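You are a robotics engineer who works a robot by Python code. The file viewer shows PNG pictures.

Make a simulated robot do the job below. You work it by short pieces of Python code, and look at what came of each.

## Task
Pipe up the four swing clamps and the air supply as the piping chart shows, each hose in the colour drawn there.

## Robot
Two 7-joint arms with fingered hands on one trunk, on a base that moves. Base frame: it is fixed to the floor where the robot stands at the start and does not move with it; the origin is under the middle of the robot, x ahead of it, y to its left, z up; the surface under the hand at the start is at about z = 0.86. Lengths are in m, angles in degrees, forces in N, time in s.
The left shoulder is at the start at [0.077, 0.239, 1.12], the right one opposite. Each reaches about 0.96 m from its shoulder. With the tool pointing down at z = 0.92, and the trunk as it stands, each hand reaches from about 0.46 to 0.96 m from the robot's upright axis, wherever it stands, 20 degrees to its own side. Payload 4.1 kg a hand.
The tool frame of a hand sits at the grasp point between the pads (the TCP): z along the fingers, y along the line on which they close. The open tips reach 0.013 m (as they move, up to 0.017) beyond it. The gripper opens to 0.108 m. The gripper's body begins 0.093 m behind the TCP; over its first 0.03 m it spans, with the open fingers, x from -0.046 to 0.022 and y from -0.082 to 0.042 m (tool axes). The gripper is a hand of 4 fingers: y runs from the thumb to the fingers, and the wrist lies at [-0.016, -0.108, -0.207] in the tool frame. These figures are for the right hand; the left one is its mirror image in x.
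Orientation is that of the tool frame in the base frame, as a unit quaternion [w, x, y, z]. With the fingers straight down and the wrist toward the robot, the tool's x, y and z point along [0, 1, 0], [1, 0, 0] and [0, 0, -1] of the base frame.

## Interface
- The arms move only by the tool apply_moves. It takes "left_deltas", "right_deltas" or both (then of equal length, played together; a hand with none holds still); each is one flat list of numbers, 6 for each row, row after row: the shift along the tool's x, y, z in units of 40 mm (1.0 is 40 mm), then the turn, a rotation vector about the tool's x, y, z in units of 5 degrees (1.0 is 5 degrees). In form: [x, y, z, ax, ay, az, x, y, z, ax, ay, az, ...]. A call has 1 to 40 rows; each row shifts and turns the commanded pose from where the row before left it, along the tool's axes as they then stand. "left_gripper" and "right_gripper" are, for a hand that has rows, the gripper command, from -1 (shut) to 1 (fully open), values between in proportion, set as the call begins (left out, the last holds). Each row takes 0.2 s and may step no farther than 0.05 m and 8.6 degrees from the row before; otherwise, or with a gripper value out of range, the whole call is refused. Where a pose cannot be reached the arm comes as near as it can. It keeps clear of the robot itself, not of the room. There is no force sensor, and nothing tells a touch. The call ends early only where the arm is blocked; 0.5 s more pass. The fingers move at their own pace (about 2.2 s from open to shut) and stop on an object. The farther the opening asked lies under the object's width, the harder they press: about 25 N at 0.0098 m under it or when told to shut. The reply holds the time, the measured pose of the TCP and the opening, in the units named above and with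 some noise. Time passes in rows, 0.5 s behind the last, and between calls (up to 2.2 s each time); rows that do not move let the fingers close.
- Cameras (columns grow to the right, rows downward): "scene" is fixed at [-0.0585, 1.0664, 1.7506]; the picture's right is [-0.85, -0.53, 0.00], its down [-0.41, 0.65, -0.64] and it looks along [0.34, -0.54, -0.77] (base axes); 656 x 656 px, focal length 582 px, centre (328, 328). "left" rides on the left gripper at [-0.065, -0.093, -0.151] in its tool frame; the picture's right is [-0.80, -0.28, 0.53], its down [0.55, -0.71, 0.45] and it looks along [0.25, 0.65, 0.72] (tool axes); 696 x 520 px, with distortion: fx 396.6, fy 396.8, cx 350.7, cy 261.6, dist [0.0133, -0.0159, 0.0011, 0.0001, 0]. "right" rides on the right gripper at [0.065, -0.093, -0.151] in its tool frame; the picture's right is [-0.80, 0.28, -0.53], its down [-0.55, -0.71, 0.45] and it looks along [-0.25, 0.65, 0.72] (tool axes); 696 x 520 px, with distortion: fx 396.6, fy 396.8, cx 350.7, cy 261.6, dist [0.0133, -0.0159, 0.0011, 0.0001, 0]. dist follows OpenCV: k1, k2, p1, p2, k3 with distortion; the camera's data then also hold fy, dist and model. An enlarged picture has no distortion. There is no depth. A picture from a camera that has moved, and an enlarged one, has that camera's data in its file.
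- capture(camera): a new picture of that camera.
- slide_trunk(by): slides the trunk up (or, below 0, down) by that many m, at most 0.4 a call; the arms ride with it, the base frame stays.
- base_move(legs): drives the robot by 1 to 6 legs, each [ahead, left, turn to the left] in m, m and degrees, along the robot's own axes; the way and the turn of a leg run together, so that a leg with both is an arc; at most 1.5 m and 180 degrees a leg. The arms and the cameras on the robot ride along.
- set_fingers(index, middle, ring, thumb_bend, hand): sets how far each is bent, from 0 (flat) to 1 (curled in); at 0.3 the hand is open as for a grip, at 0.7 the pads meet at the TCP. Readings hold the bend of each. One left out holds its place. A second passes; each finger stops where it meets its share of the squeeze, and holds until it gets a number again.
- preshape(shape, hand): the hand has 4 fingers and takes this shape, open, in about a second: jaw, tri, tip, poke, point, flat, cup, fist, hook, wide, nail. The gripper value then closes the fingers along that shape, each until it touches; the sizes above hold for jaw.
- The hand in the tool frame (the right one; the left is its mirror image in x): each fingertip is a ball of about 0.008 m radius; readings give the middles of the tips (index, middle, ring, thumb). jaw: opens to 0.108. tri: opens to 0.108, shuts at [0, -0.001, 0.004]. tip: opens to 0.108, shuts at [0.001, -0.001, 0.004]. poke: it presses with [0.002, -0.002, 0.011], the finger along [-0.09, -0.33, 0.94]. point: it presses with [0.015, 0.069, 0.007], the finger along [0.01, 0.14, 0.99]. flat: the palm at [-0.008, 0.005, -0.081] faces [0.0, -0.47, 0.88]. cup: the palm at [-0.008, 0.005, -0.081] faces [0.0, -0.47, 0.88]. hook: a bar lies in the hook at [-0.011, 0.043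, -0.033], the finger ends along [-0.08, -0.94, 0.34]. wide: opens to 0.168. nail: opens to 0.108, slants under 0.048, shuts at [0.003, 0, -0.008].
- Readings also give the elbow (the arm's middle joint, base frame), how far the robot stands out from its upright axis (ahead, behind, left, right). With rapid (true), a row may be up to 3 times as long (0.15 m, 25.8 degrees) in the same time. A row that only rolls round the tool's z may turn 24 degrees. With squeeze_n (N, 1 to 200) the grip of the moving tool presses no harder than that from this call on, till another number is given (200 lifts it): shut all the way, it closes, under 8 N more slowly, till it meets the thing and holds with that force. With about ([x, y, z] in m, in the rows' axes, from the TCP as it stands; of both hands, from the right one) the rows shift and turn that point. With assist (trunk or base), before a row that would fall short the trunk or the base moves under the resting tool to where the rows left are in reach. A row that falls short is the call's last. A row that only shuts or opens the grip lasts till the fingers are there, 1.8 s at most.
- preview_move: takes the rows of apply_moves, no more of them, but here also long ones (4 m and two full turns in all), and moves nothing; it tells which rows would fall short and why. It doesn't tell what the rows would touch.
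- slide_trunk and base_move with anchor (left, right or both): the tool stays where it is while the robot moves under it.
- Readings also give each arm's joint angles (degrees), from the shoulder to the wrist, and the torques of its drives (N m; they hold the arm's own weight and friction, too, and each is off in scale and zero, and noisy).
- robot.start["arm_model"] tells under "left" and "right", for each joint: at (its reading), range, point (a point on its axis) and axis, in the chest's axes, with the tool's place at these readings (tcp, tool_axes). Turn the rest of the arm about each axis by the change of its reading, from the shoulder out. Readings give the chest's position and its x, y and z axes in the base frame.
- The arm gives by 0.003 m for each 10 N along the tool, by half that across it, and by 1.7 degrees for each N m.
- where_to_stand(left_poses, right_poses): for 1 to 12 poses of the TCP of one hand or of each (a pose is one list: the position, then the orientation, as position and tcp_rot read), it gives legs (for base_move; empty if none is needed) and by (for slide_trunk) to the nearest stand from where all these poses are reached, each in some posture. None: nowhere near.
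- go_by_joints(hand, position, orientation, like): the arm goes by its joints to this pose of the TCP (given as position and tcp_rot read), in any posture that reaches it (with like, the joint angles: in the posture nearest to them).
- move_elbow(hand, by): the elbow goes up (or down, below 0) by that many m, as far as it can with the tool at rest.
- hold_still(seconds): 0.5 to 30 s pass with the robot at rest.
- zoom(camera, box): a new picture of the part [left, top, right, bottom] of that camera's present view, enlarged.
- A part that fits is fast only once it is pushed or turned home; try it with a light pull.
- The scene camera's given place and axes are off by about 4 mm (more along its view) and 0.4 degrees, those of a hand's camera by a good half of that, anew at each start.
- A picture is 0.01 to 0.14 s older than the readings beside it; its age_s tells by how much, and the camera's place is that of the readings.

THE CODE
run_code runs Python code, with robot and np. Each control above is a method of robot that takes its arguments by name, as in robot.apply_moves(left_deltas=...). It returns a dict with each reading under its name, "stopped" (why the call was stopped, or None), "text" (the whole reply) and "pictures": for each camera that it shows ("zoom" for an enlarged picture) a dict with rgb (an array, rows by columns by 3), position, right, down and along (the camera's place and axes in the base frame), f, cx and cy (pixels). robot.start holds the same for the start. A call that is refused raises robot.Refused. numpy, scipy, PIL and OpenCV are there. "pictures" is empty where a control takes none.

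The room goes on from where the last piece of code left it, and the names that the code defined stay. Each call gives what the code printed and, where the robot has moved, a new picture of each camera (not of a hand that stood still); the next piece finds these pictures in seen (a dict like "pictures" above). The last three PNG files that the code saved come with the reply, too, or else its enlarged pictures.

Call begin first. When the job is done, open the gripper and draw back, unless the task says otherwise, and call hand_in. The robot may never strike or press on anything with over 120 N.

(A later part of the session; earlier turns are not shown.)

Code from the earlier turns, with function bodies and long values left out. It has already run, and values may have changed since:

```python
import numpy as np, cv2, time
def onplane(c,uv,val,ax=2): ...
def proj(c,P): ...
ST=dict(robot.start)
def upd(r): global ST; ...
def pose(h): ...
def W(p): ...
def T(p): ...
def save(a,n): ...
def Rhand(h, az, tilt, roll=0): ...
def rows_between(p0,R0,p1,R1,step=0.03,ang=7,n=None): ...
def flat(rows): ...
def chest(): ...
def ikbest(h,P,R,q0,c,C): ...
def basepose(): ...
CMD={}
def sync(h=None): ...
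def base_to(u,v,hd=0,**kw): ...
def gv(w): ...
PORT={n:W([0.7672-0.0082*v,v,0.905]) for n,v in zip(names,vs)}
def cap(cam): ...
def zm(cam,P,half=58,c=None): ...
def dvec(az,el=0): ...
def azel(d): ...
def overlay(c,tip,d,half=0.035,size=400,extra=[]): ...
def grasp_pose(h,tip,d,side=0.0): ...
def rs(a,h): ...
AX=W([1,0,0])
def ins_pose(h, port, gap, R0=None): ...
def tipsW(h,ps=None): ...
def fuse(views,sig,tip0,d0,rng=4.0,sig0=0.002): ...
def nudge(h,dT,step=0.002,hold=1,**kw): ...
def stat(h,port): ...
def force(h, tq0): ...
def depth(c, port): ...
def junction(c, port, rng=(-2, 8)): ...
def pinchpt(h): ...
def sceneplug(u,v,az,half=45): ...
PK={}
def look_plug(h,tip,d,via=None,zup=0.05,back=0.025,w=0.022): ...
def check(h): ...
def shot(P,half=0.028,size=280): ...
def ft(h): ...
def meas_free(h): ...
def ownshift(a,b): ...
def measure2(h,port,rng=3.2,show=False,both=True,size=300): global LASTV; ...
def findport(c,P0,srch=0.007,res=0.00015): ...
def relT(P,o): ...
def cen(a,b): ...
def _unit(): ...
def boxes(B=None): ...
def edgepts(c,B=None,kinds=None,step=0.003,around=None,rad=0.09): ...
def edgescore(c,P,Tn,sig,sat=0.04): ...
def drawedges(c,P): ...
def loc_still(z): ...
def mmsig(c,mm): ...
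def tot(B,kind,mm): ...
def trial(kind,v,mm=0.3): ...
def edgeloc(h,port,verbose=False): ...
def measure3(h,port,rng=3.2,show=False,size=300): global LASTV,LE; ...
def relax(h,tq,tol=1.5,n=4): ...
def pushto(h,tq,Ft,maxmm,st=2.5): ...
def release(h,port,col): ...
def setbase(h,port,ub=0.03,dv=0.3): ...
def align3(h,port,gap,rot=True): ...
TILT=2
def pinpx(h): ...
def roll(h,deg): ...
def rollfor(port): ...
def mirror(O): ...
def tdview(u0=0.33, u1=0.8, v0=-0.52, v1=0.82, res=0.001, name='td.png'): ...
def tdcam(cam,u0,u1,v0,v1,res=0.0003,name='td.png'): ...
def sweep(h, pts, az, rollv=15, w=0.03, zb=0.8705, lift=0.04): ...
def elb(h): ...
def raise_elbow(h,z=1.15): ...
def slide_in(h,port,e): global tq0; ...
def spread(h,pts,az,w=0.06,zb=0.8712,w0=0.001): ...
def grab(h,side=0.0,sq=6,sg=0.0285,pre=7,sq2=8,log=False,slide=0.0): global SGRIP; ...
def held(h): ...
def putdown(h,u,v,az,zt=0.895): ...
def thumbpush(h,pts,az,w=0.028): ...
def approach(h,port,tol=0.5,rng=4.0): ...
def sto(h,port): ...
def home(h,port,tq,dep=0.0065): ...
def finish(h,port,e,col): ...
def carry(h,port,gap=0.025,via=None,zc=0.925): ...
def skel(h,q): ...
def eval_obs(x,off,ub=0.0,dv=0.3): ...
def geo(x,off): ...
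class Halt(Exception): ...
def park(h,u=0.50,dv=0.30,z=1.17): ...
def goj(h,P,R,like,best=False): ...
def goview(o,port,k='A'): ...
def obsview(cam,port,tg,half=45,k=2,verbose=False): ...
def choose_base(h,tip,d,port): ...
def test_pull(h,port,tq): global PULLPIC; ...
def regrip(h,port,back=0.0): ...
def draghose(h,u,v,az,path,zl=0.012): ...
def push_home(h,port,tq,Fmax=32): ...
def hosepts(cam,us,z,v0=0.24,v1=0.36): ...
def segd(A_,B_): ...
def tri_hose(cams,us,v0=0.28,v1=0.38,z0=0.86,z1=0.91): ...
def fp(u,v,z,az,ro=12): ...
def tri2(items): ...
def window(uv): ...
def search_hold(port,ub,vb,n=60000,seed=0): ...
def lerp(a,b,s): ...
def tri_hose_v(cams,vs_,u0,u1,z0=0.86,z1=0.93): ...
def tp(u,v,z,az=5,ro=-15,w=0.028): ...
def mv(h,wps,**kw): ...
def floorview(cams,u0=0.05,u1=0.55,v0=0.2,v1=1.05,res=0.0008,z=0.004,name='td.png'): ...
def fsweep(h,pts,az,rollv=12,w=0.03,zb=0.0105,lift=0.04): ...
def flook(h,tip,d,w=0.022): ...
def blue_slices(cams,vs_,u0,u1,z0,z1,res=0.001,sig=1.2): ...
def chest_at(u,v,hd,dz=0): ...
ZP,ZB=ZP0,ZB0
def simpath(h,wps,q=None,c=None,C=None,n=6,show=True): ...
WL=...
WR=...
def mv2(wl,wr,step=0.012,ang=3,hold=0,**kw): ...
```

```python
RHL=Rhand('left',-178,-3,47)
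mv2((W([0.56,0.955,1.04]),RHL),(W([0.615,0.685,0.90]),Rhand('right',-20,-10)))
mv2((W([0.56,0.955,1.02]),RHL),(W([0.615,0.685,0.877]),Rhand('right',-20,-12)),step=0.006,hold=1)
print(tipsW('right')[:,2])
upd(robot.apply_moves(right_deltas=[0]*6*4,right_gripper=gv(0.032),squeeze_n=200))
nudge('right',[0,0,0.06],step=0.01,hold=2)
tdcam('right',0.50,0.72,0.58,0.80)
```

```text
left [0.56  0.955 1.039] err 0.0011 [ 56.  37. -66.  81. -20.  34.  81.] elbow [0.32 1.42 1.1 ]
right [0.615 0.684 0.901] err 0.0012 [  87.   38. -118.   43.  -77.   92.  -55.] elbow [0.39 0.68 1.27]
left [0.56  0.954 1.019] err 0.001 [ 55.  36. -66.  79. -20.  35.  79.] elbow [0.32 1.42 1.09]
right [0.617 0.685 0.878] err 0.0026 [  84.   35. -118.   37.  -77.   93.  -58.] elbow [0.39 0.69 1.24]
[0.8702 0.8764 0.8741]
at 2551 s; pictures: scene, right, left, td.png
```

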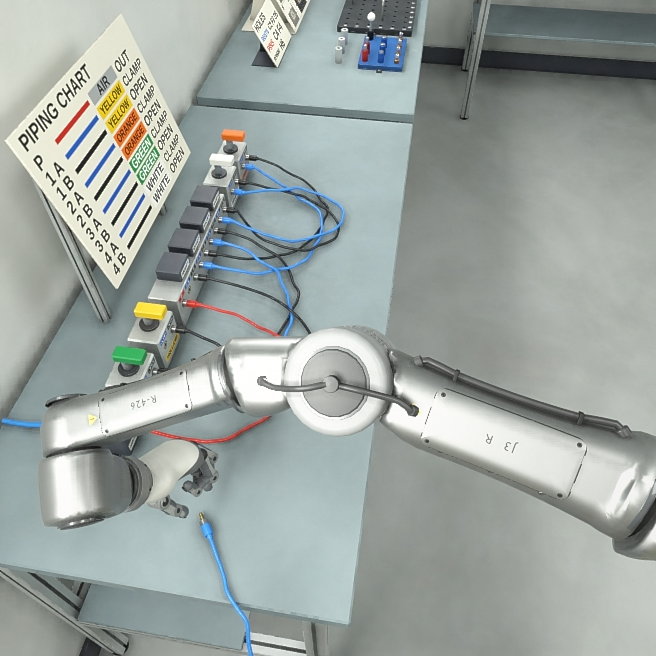

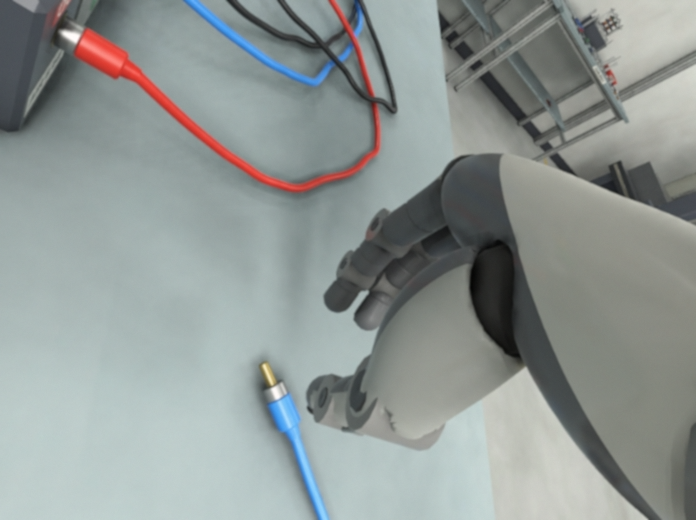

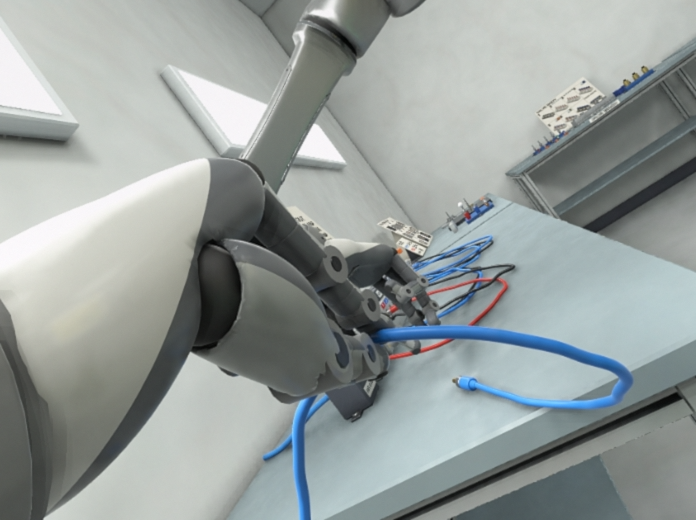

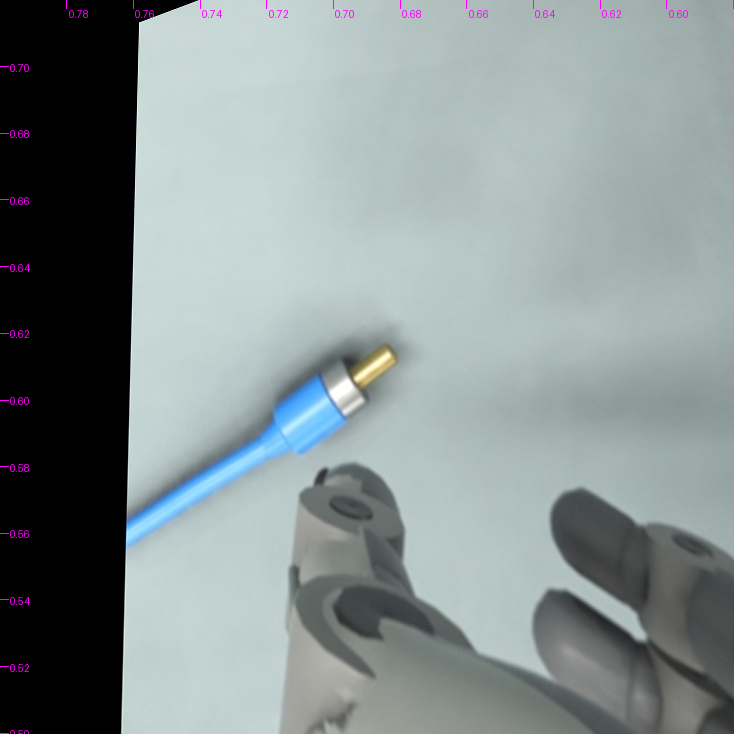

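```python
cl=cap('left');pl,Rl=pose('left')
im=cl['rgb'].copy()
for k,(P,R) in enumerate([(W([0.615,0.5244,1.08]),Rhand('left',-178,-3,46)),(W([0.60,0.5244,1.08]),Rhand('left',-178,-3,46))]):
    for Q in [PORT['1A'],PORT['1A']-AX*0.02,PORT['1A']-AX*0.04]:
        Qe=pl+Rl@(R.T@(Q-P));uv=proj(cl,Qe);print(np.round(uv));cv2.circle(im,(int(uv[0]),int(uv[1])),2,(255,0,255) if k==0 else (0,200,0),-1)
save(im,'a.png')
```

```text
[398. 429.]
[411. 421.]
[425. 414.]
[388. 434.]
[401. 427.]
[414. 420.]
at 2551 s; pictures: a.png
```

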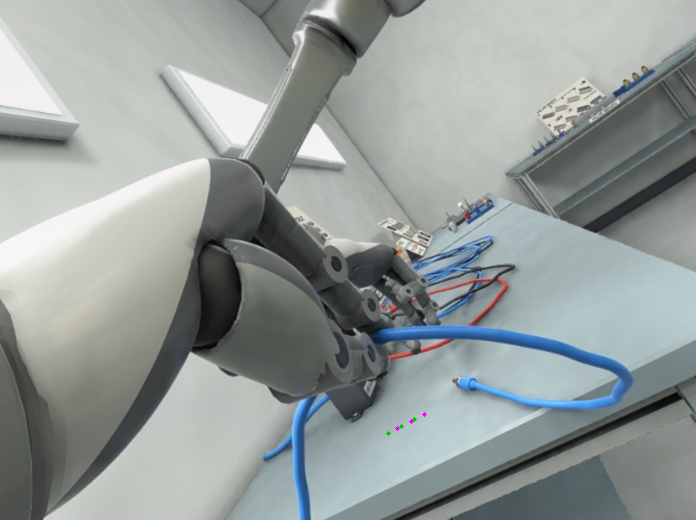

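```python
r=upd(robot.base_move(legs=[[0.05,0,-1.6]],anchor='left'));sync();print(r.get('stopped'),basepose(),T(pose('left')[0]),T(pose('right')[0]))
im=look_plug('right',W([0.615,0.682,ZP]),dvec(-53));save(im,'a.png');print(elb('right'))
```

```text
None (array([-0.0258,  1.0213]), np.float64(-0.3000000000000007)) [0.5596 0.9545 1.0202] [0.655  0.6671 0.939 ]
own: tip [0.6149 0.6822 0.867 ] az -53.8 0.02 q [  90.   44. -115.   65.  -70.   95.   -6.]
[0.4151 0.6457 1.3002]
at 2556 s; pictures: scene, right, a.png
```

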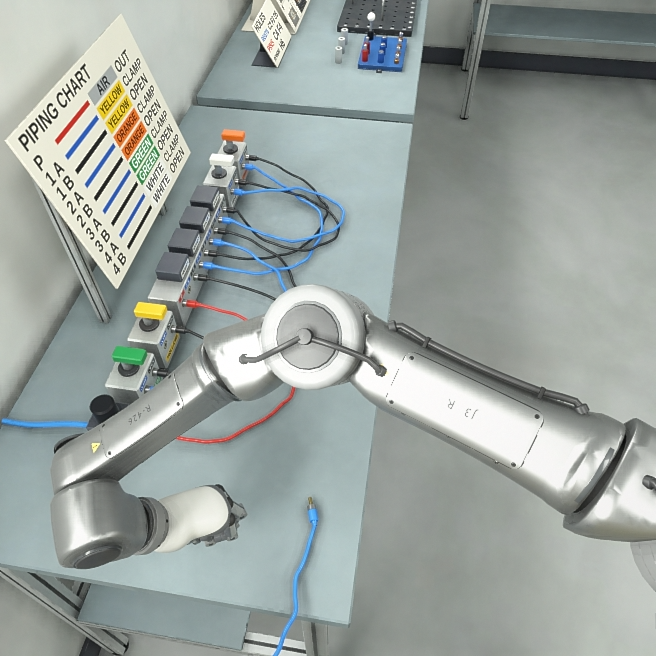

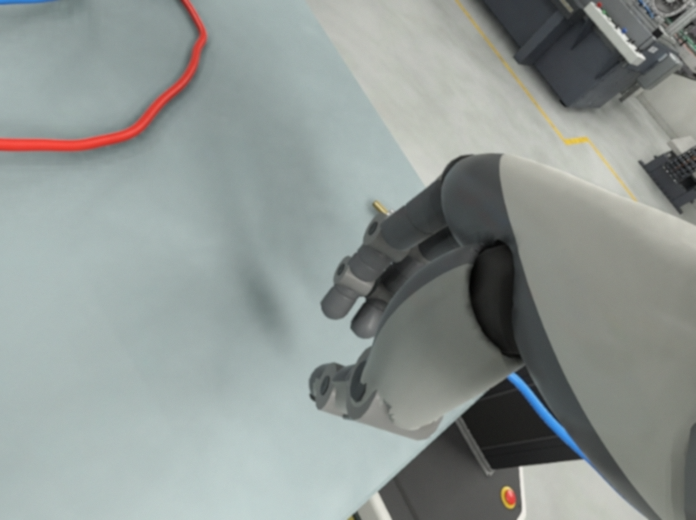

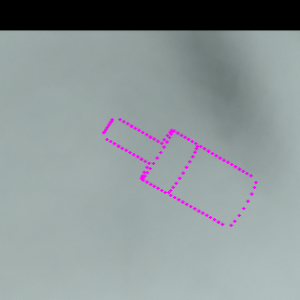

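```python
cs=cap('scene');P=onplane(cs,(309,497),ZP);print(T(P))
t,d=sceneplug(*T(P)[:2],-75)
upd(robot.hold_still(seconds=2))
t2,d2=sceneplug(*T(t-d*0.007)[:2],azel(d)[0])
c,C=chest();pg,Rg=grasp_pose('right',t2,d2);print(ikbest('right',pg,Rg,ST['right_joint angles'],c,C))
```

```text
[0.4534 0.63   0.867 ]
scene: tip [0.4519 0.6309 0.867 ] az -70.1 0.63
scene: tip [0.4518 0.6308 0.867 ] az -70.2 0.63
(array([  81.8242,   61.5379, -114.4711,   88.9596,  -71.3538,   84.161 ,   15.0052]), np.float64(0.0001800277920012543), np.float64(30.839027990261584), 6)
at 2558 s; pictures: scene, 3813_zoom.png, 3816_zoom.png
```

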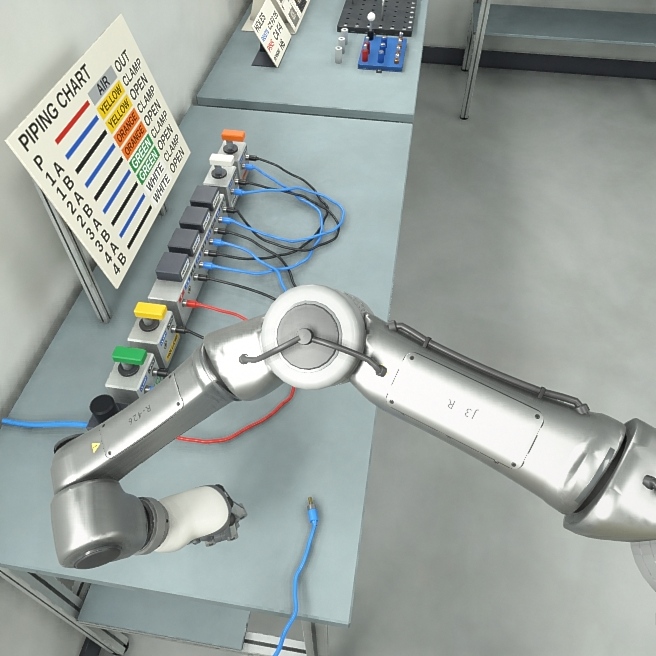

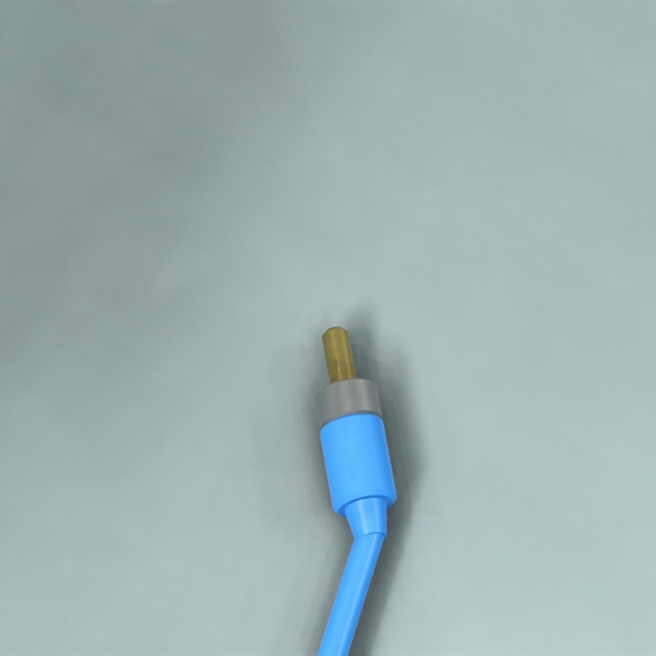

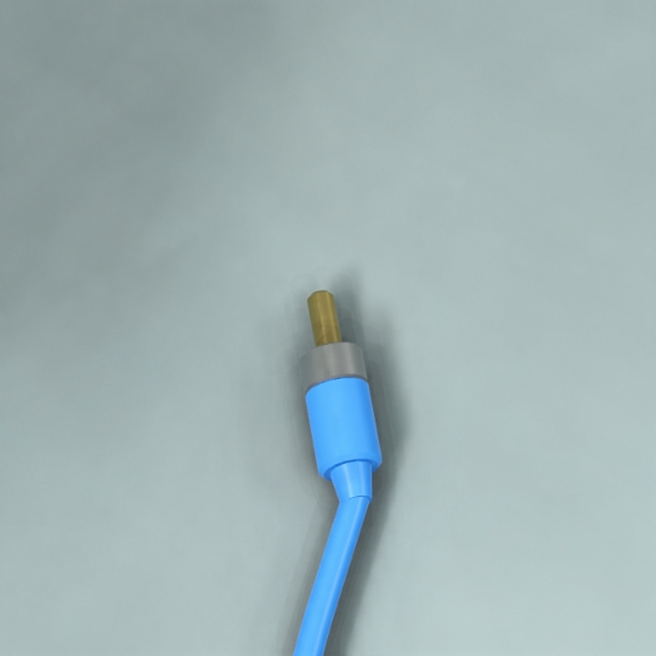

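```python
im=look_plug('right',t2,d2);save(im,'a.png');print(elb('right'))
```

```text
own: tip [0.4511 0.6311 0.867 ] az -69.9 0.63 q [  90.   63. -118.   96.  -68.   85.   19.]
[0.3499 0.5403 1.3259]
at 2562 s; pictures: scene, right, a.png
```

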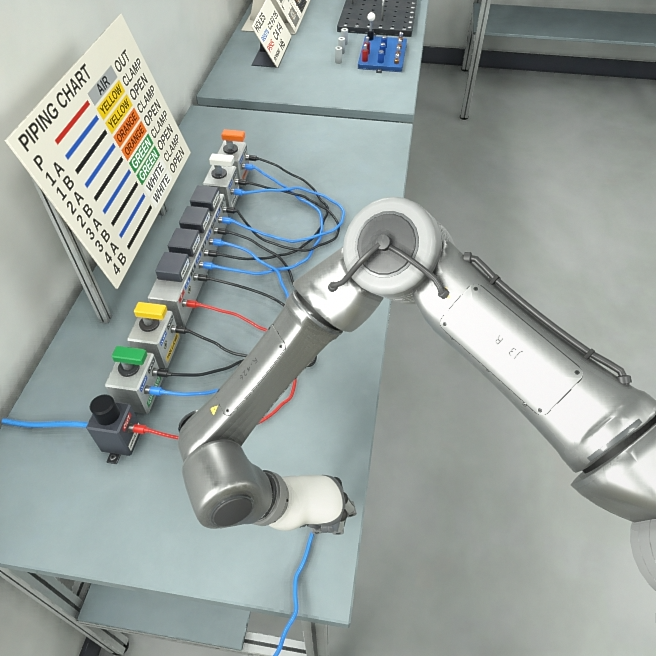

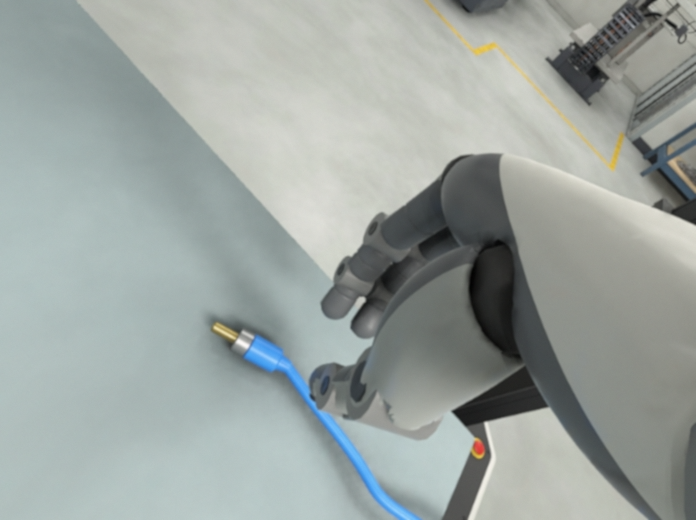

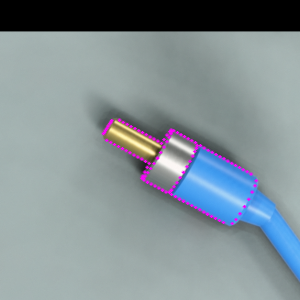

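```python
h='right';port='1A'
a=grab(h,sq2=8);print(held(h))
if held(h):
    mv2((W([0.575,0.955,1.07]),RHL),(W([0.53,0.68,0.945]),Rhand('right',-40,TILT)),step=0.016,ang=4)
    mv2((W([0.595,0.955,1.12]),RHL),(W([0.665,0.69,0.965]),Rhand('right',0,TILT)),step=0.018,ang=4.5,hold=1)
    b=check(h);print(held(h));save(np.hstack([a,b]),'a.png')
else: save(a,'a.png')
```

```text
press [ 0.9  0.8 -9.8] steps 2 tips z [0.8685 0.8692 0.8698] [297.3 325.7]
   closed w 0.0076 [  8.6  11.6   5.2  -9.6   9.2   2.5  -0.3 -15.8   4.1] [296.1 326.6]
   40 w 0.0063 [  8.7  10.    5.7  -9.5  10.4   4.3   0.5 -14.4   3.3] [295.5 326.9]
held? score 0.59 tip [28.6 -1.2  6.8] dir [0.998 0.004 0.027] w 0.0063 [ 10.   10.4 -14.4]
True
left [0.575 0.953 1.068] err 0.0022 [ 56.  43. -66.  92. -21.  28.  85.] elbow [0.37 1.45 1.12]
right [0.53  0.679 0.946] err 0.0015 [  94.   55. -116.   84.  -78.   92.  -10.] elbow [0.38 0.58 1.34]
left [0.595 0.956 1.119] err 0.0012 [ 62.  44. -66.  90. -20.  29.  89.] elbow [0.38 1.44 1.16]
right [0.665 0.692 0.965] err 0.0023 [  97.   48. -116.   71.  -94.   82.  -48.] elbow [0.41 0.63 1.35]
held? score 0.62 tip [30.5 -0.7  7. ] dir [0.998 0.001 0.029] w 0.0066 [ 10.   10.4 -14.4]
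True
at 2580 s; pictures: scene, right, left, a.png
```

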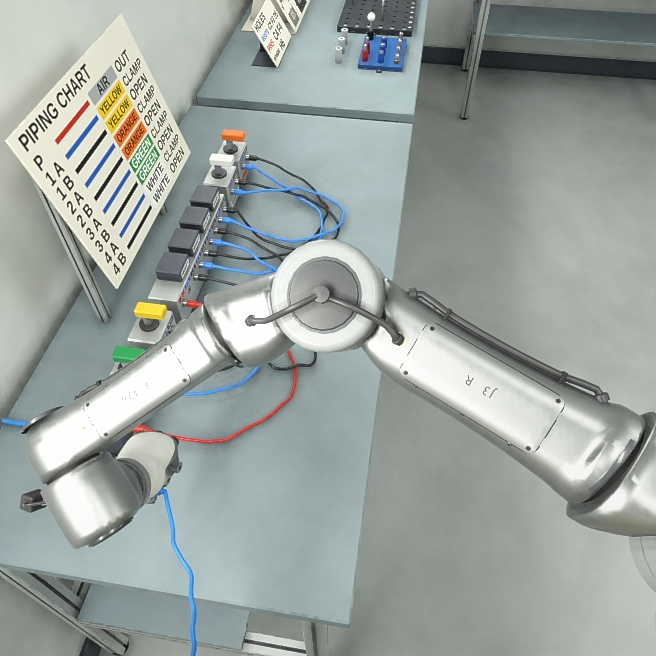

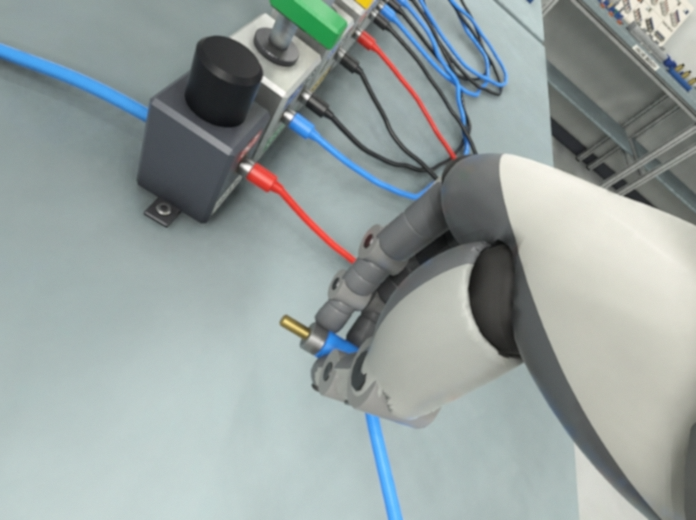

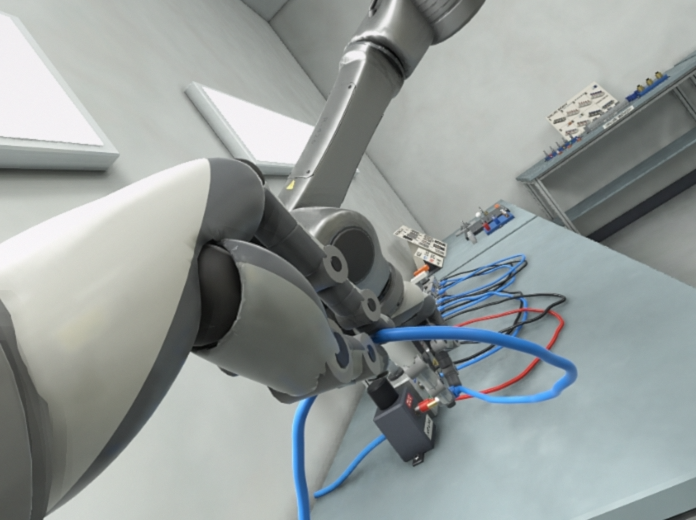

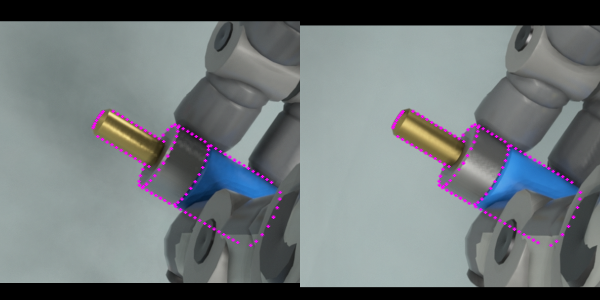

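```python
base_to(-0.026,0.592,0)
print(held(h),T(pose('right')[0]),T(pose('left')[0]))
if held(h):
    p1,R1=ins_pose(h,port,0.025,Rhand(h,0,TILT))
    mv2((W([0.60,0.5244,1.095]),Rhand('left',-178,-3,46)),(np.r_[(p1-AX*0.02)[:2],0.935],R1),step=0.014,ang=4)
    mv2((W([0.605,0.5244,1.08]),Rhand('left',-178,-3,46)),(p1,R1),step=0.01,ang=4,hold=2)
    a=check(h)
    e=approach(h,port);print(e)
    save(np.hstack([a,LASTV]),'a.png')
```

```text
base (array([-0.0289,  0.6086]), np.float64(-0.6000000000000014))
True [0.6614 0.2722 0.9656] [0.5928 0.5366 1.12  ]
left [0.601 0.524 1.096] err 0.0015 [ 61.  42. -67.  88. -20.  29.  87.] elbow [0.39 1.01 1.15]
right [0.686 0.258 0.936] err 0.0016 [  93.   44. -116.   62.  -94.   80.  -53.] elbow [0.41 0.23 1.32]
left [0.607 0.523 1.08 ] err 0.0023 [ 60.  41. -67.  86. -20.  30.  86.] elbow [0.39 1.01 1.14]
right [0.705 0.259 0.916] err 0.0011 [  90.   41. -115.   54.  -94.   79.  -56.] elbow [0.42 0.25 1.3 ]
held? score 0.6 tip [31.1 -1.9  7.8] dir [ 0.998 -0.002  0.03 ] w 0.0063 [ 10.   10.4 -14.4]
tip-port [-26.14   0.56  -0.73] az,el [0.5 0.4] [('r', 0.6, 0.0, -0.1), ('l', 0.5, -0.0, 0.1)] n 1 edge 0.57 [-1.3  0.6  0.2] inhand [31.1 -1.6  8.2] w 0.0063
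tip-port [-5.68  0.64  0.89] az,el [-0.   0.8] [('r', 0.56, 0.0, -0.1), ('l', 0.48, -0.0, 0.1)] n 1 edge 0.62 [ 0.2  0.1 -0.3] inhand [31.  -0.9  7.2] w 0.0063
tip-port [-5.59 -0.55  0.72] az,el [0.1 3.4] [('r', 0.55, 0.0, -0.1), ('l', 0.48, -0.0, 0.1)] n 1 edge 0.61 [-0.2  0.7 -0.2] inhand [30.  -0.9  5.3] w 0.0067
tip-port [-4.67 -0.2   0.05] az,el [-0.9  3.8] [('r', 0.49, 0.1, -0.3), ('l', 0.44, -0.0, 0.3)] n 1 edge 0.6 [-0.2 -0.1 -0.3] inhand [29.9 -3.7  4.9] w 0.007
LOST
None
at 2605 s; pictures: scene, right, left, a.png
```

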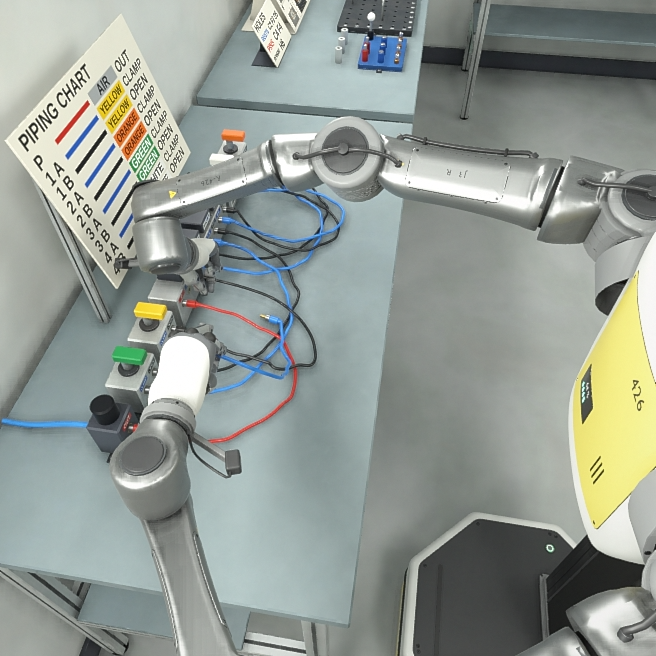

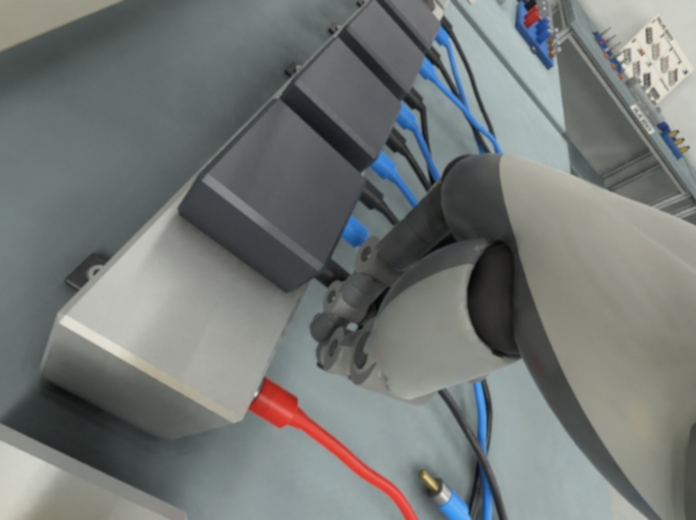

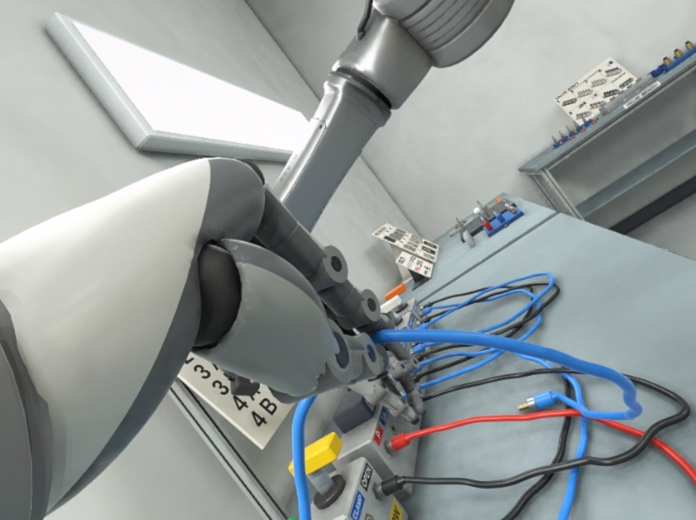

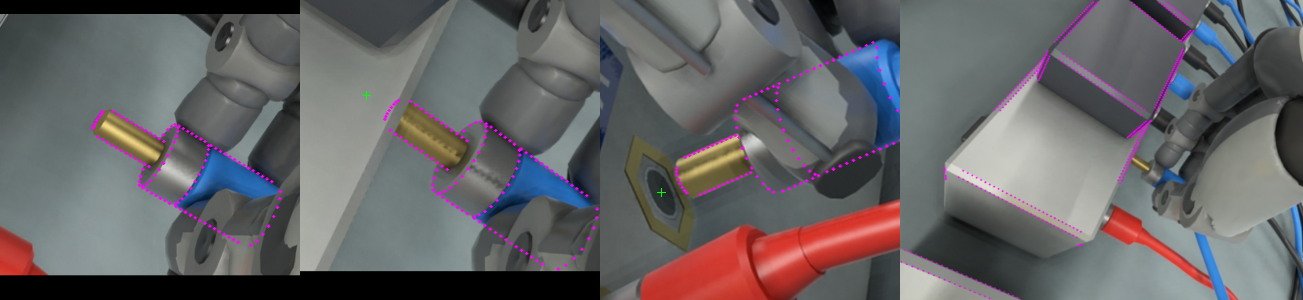

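```python
cl=cap('left');cs=cap('scene');cr=cap('right')
t0=tri2([(cl,(519,408)),(cs,(261,316)),(cr,(423,472))]);n0=tri2([(cl,(556,398)),(cs,(280,320))]);print(T(t0),T(n0),azel((t0-n0)/np.linalg.norm(t0-n0)))
p,R=CMD[h];mv(h,[(p+W([-0.01,0,0.02]),R),(p+W([-0.05,0,0.05]),R)],step=0.012,grip=gv(0.022),squeeze_n=200,hold=2)
zl=zm('left',t0,70);zr=zm('right',t0,100);zs=zm('scene',t0,45)
save(np.hstack([rs(z_['rgb'],400) for z_ in(zl,zr,zs)]),'a.png')
```

```text
[0.6161 0.2695 0.8684] [0.5768 0.2727 0.864 ] (np.float64(-4.628173687646132), np.float64(6.310490080392073))
right at [0.6766 0.2571 0.9702] err mm [-0.6  0.6  2.7] deg [-0.3  0.4  0.2] w 0.0207 q [  94.   44. -114.   58.  -91.   87.  -63.]
at 2610 s; pictures: scene, right, a.png
```

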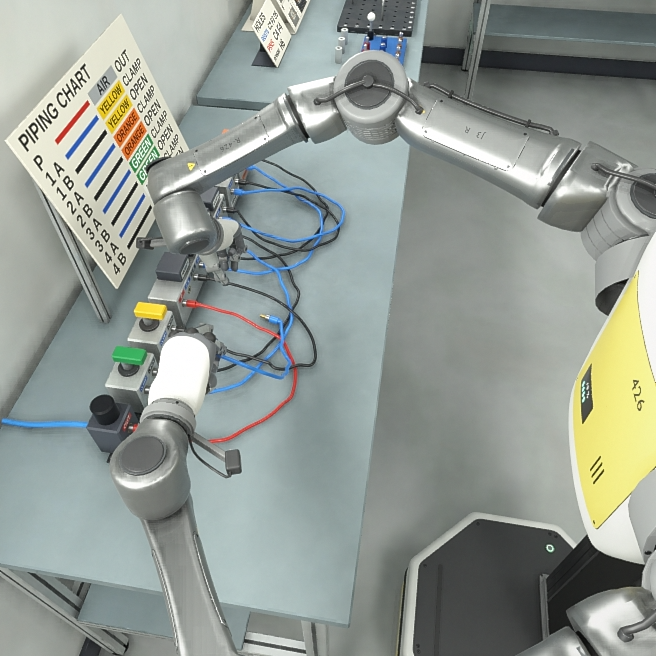

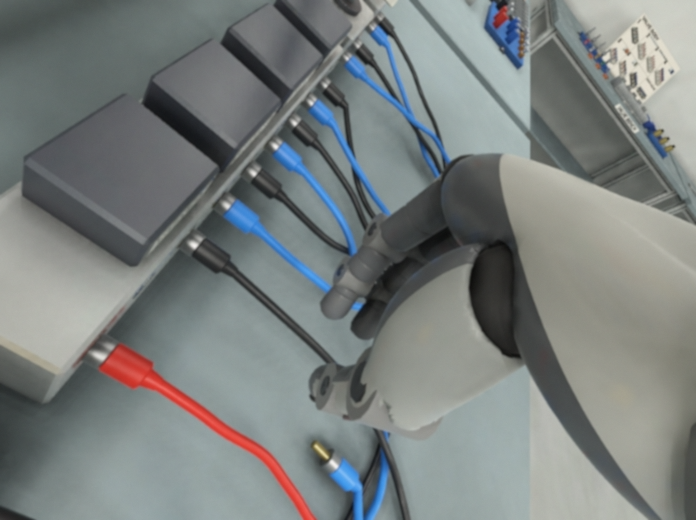

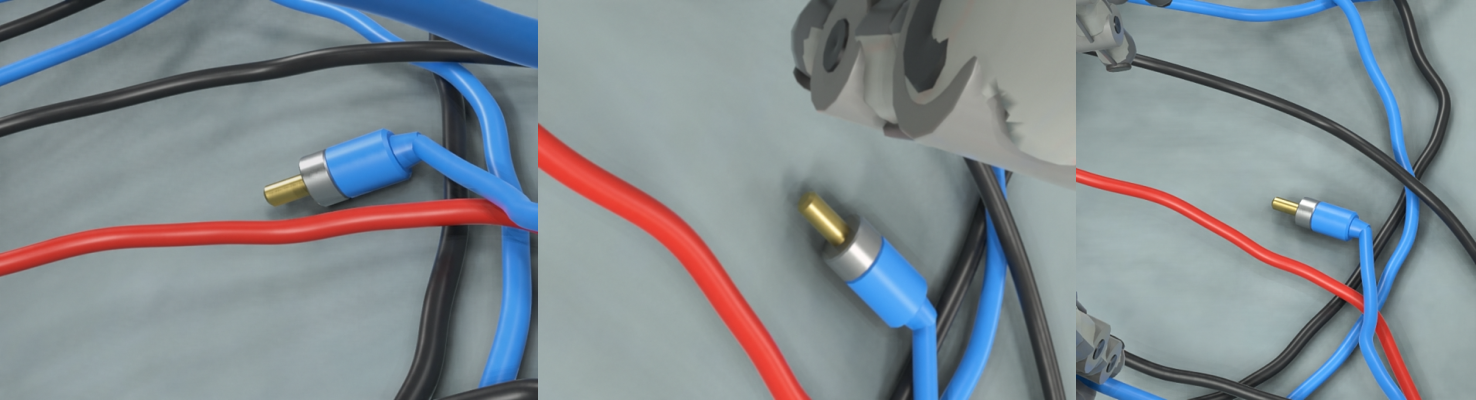

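```python
t,d=sceneplug(0.609,0.2705,-10)
im=look_plug(h,t,d,w=0.02)
tt,dd=PK[h]
zl=zm('left',tt-dd*0.02,70);zr=zm('right',tt-dd*0.02,85)
t3,d3,res,F,sd=fuse([zl,zr],[(0.15,0.3),(0.15,0.3)],tt,dd,3.0);print(T(t3),azel(d3),res)
save(np.hstack([im,overlay(zl,t3,d3,half=0.04,size=300)]),'a.png')
tdcam('right',0.52,0.70,0.18,0.38)
```

```text
scene: tip [0.6178 0.2693 0.867 ] az -13.0 0.66
own: tip [0.6165 0.2688 0.867 ] az -12.9 0.62 q [  94.   51. -116.   86.  -92.   86.  -26.]
[0.6162 0.2699 0.8693] (np.float64(-13.179157137840551), np.float64(-0.9554199615974288)) [('l', 0.63, 0.1, -0.8), ('r', 0.58, -0.2, 0.7)]
at 2613 s; pictures: scene, right, a.png, td.png
```

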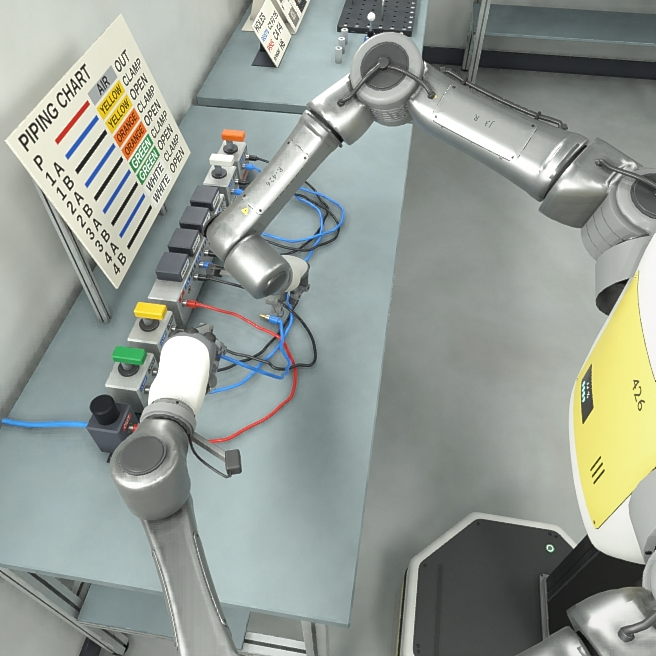

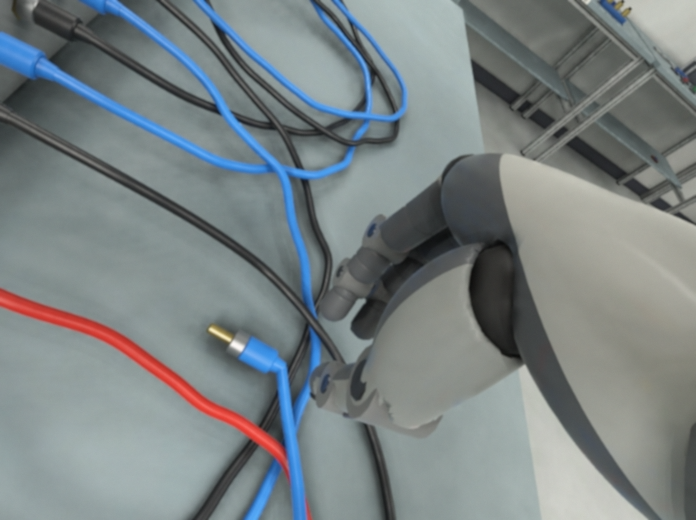

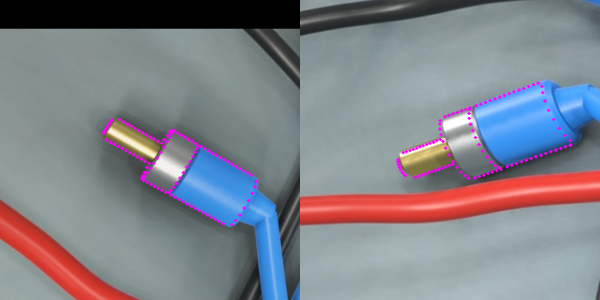

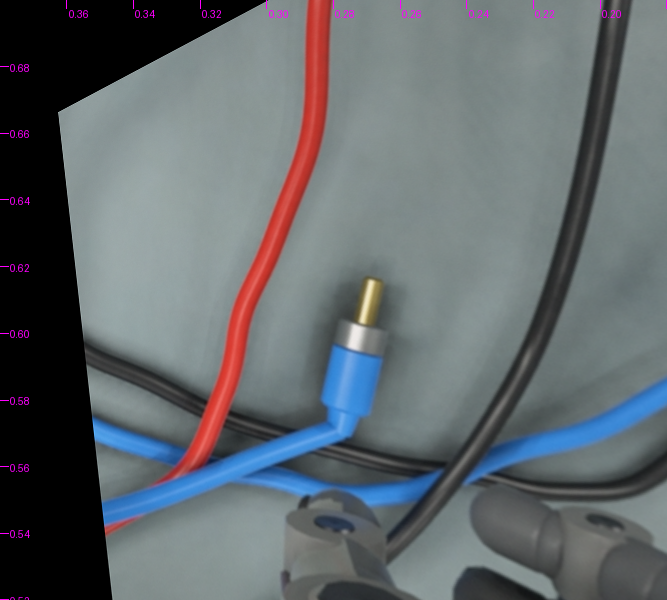

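```python
nudge('right',[0,0,0.025],step=0.01,hold=0)
nudge('left',[0,0,0.025],step=0.003,hold=6)
cl=cap('left');cr=cap('right');cs=cap('scene')
zs=zm('scene',t3,45);save(zs['rgb'],'a.png')
```

```text
at 2618 s; pictures: scene, right, left, a.png
```

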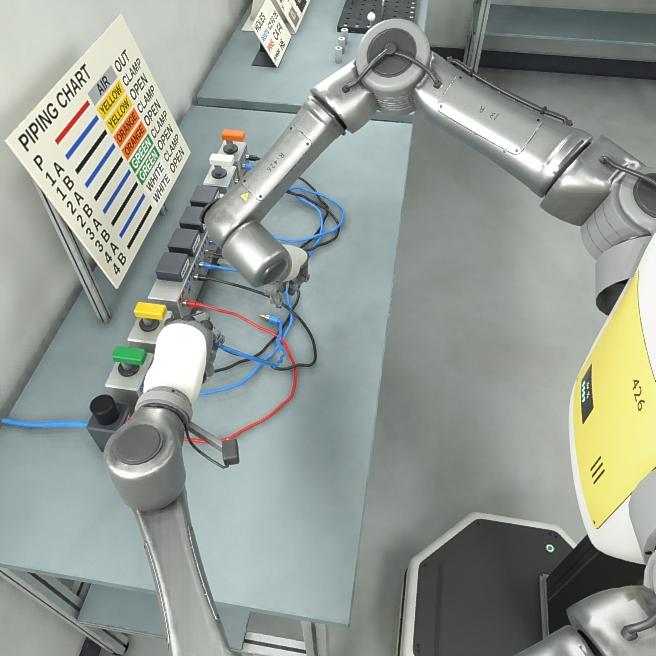

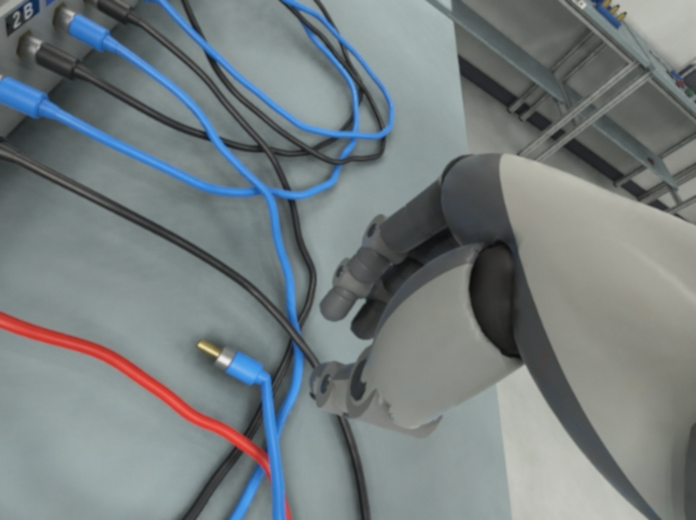

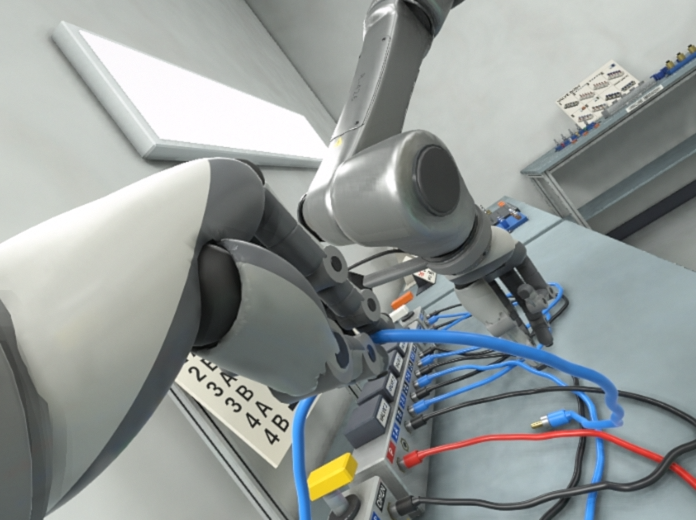

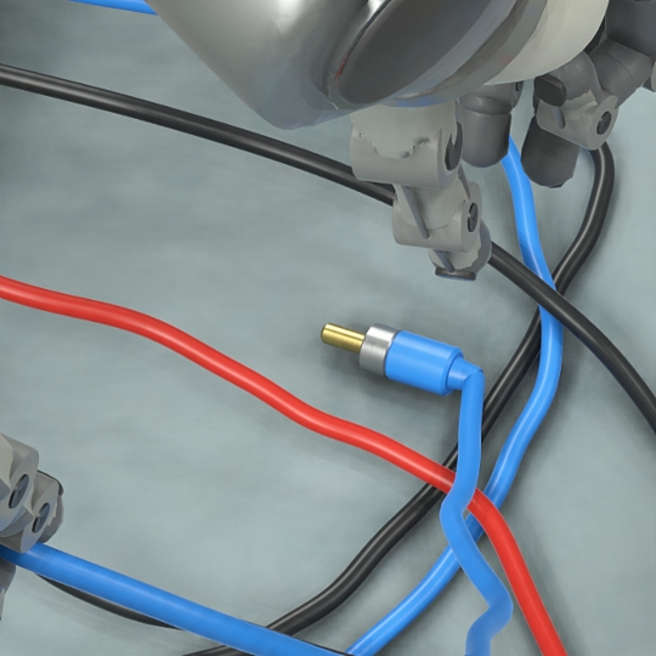

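```python
mv('left',[(W([0.618,0.508,1.08]),Rhand('left',-178,-3,46))],step=0.005,hold=2)
print(proj(cap('left'),PORT['1A']))
im=look_plug(h,*PK[h],w=0.02)
a=grab(h,sg=0.027,sq2=8,pre=9);print(held(h))
save(np.hstack([im,a]),'a.png')
```

```text
left at [0.6177 0.5078 1.0792] err mm [-0.3 -0.2 -0.8] deg [-0.1  0.1  0. ] w 0.0 q [ 62.  38. -68.  82. -19.  30.  85.]
[398.4302 433.8464]
own: tip [0.6172 0.2669 0.867 ] az -12.6 0.63 q [  94.   51. -116.   86.  -93.   86.  -26.]
press [ -1.    1.9 -10.4] steps 3 tips z [0.869  0.8692 0.87  ] [305.2 321.6]
   closed w 0.017 [  8.9  16.    3.5  -9.4  12.7   2.5   1.  -12.5   2.2] [305.8 319.6]
   40 w 0.0151 [  9.3  14.1   3.3 -10.5  13.    3.4   1.4 -11.5   2.6] [305.2 320.9]
held? score 0.54 tip [27.1  2.9  4.4] dir [ 0.997  0.064 -0.008] w 0.0151 [ 14.1  13.  -11.5]
True
at 2637 s; pictures: scene, right, left, a.png
```

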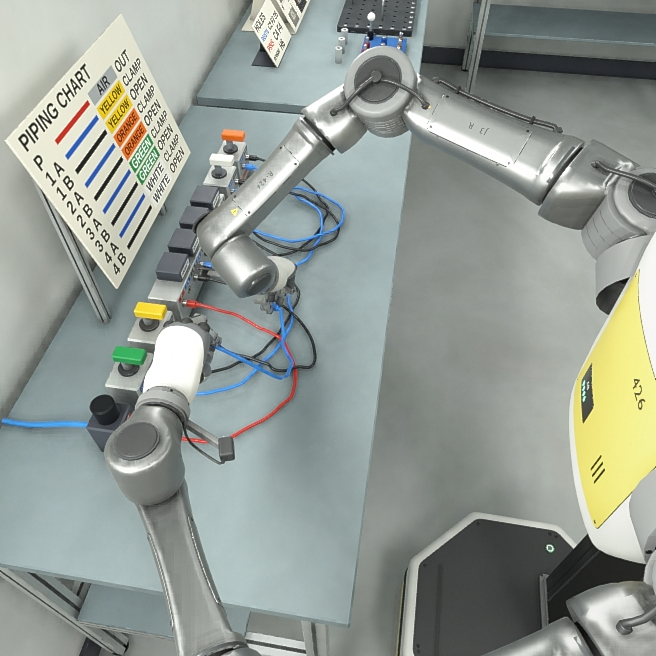

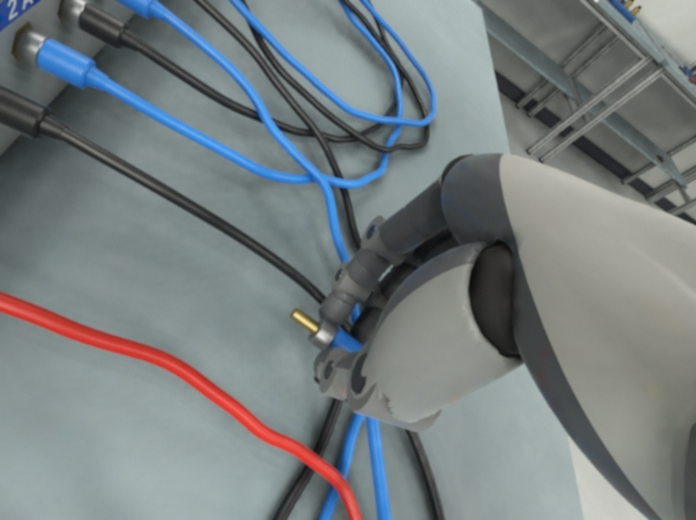

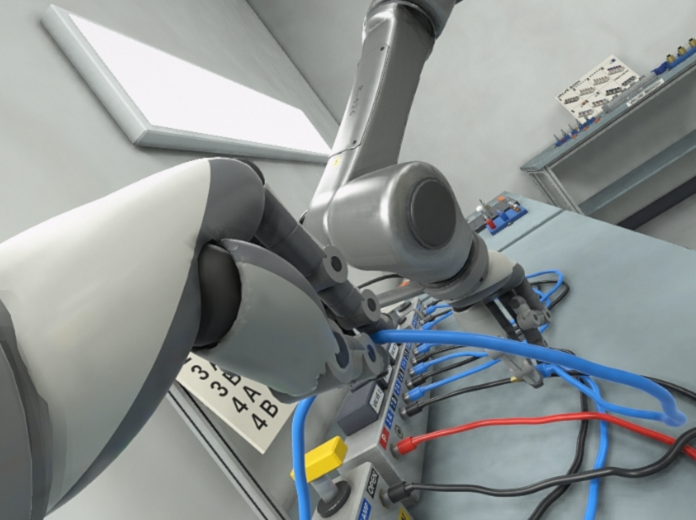

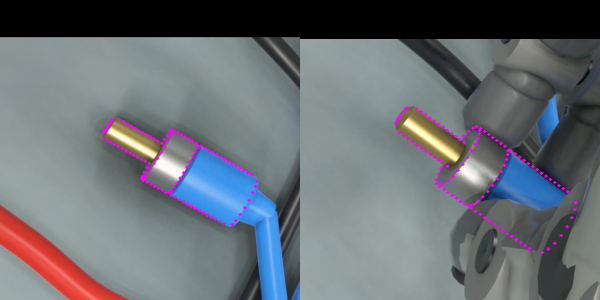

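```python
P=pose(h)[0]
zl=zm('left',P,70);zr=zm('right',P,120);zs=zm('scene',P,40)
save(np.hstack([rs(z_['rgb'],480) for z_ in(zl,zr,zs)]),'a.png')
```

```text
at 2637 s; pictures: a.png
```

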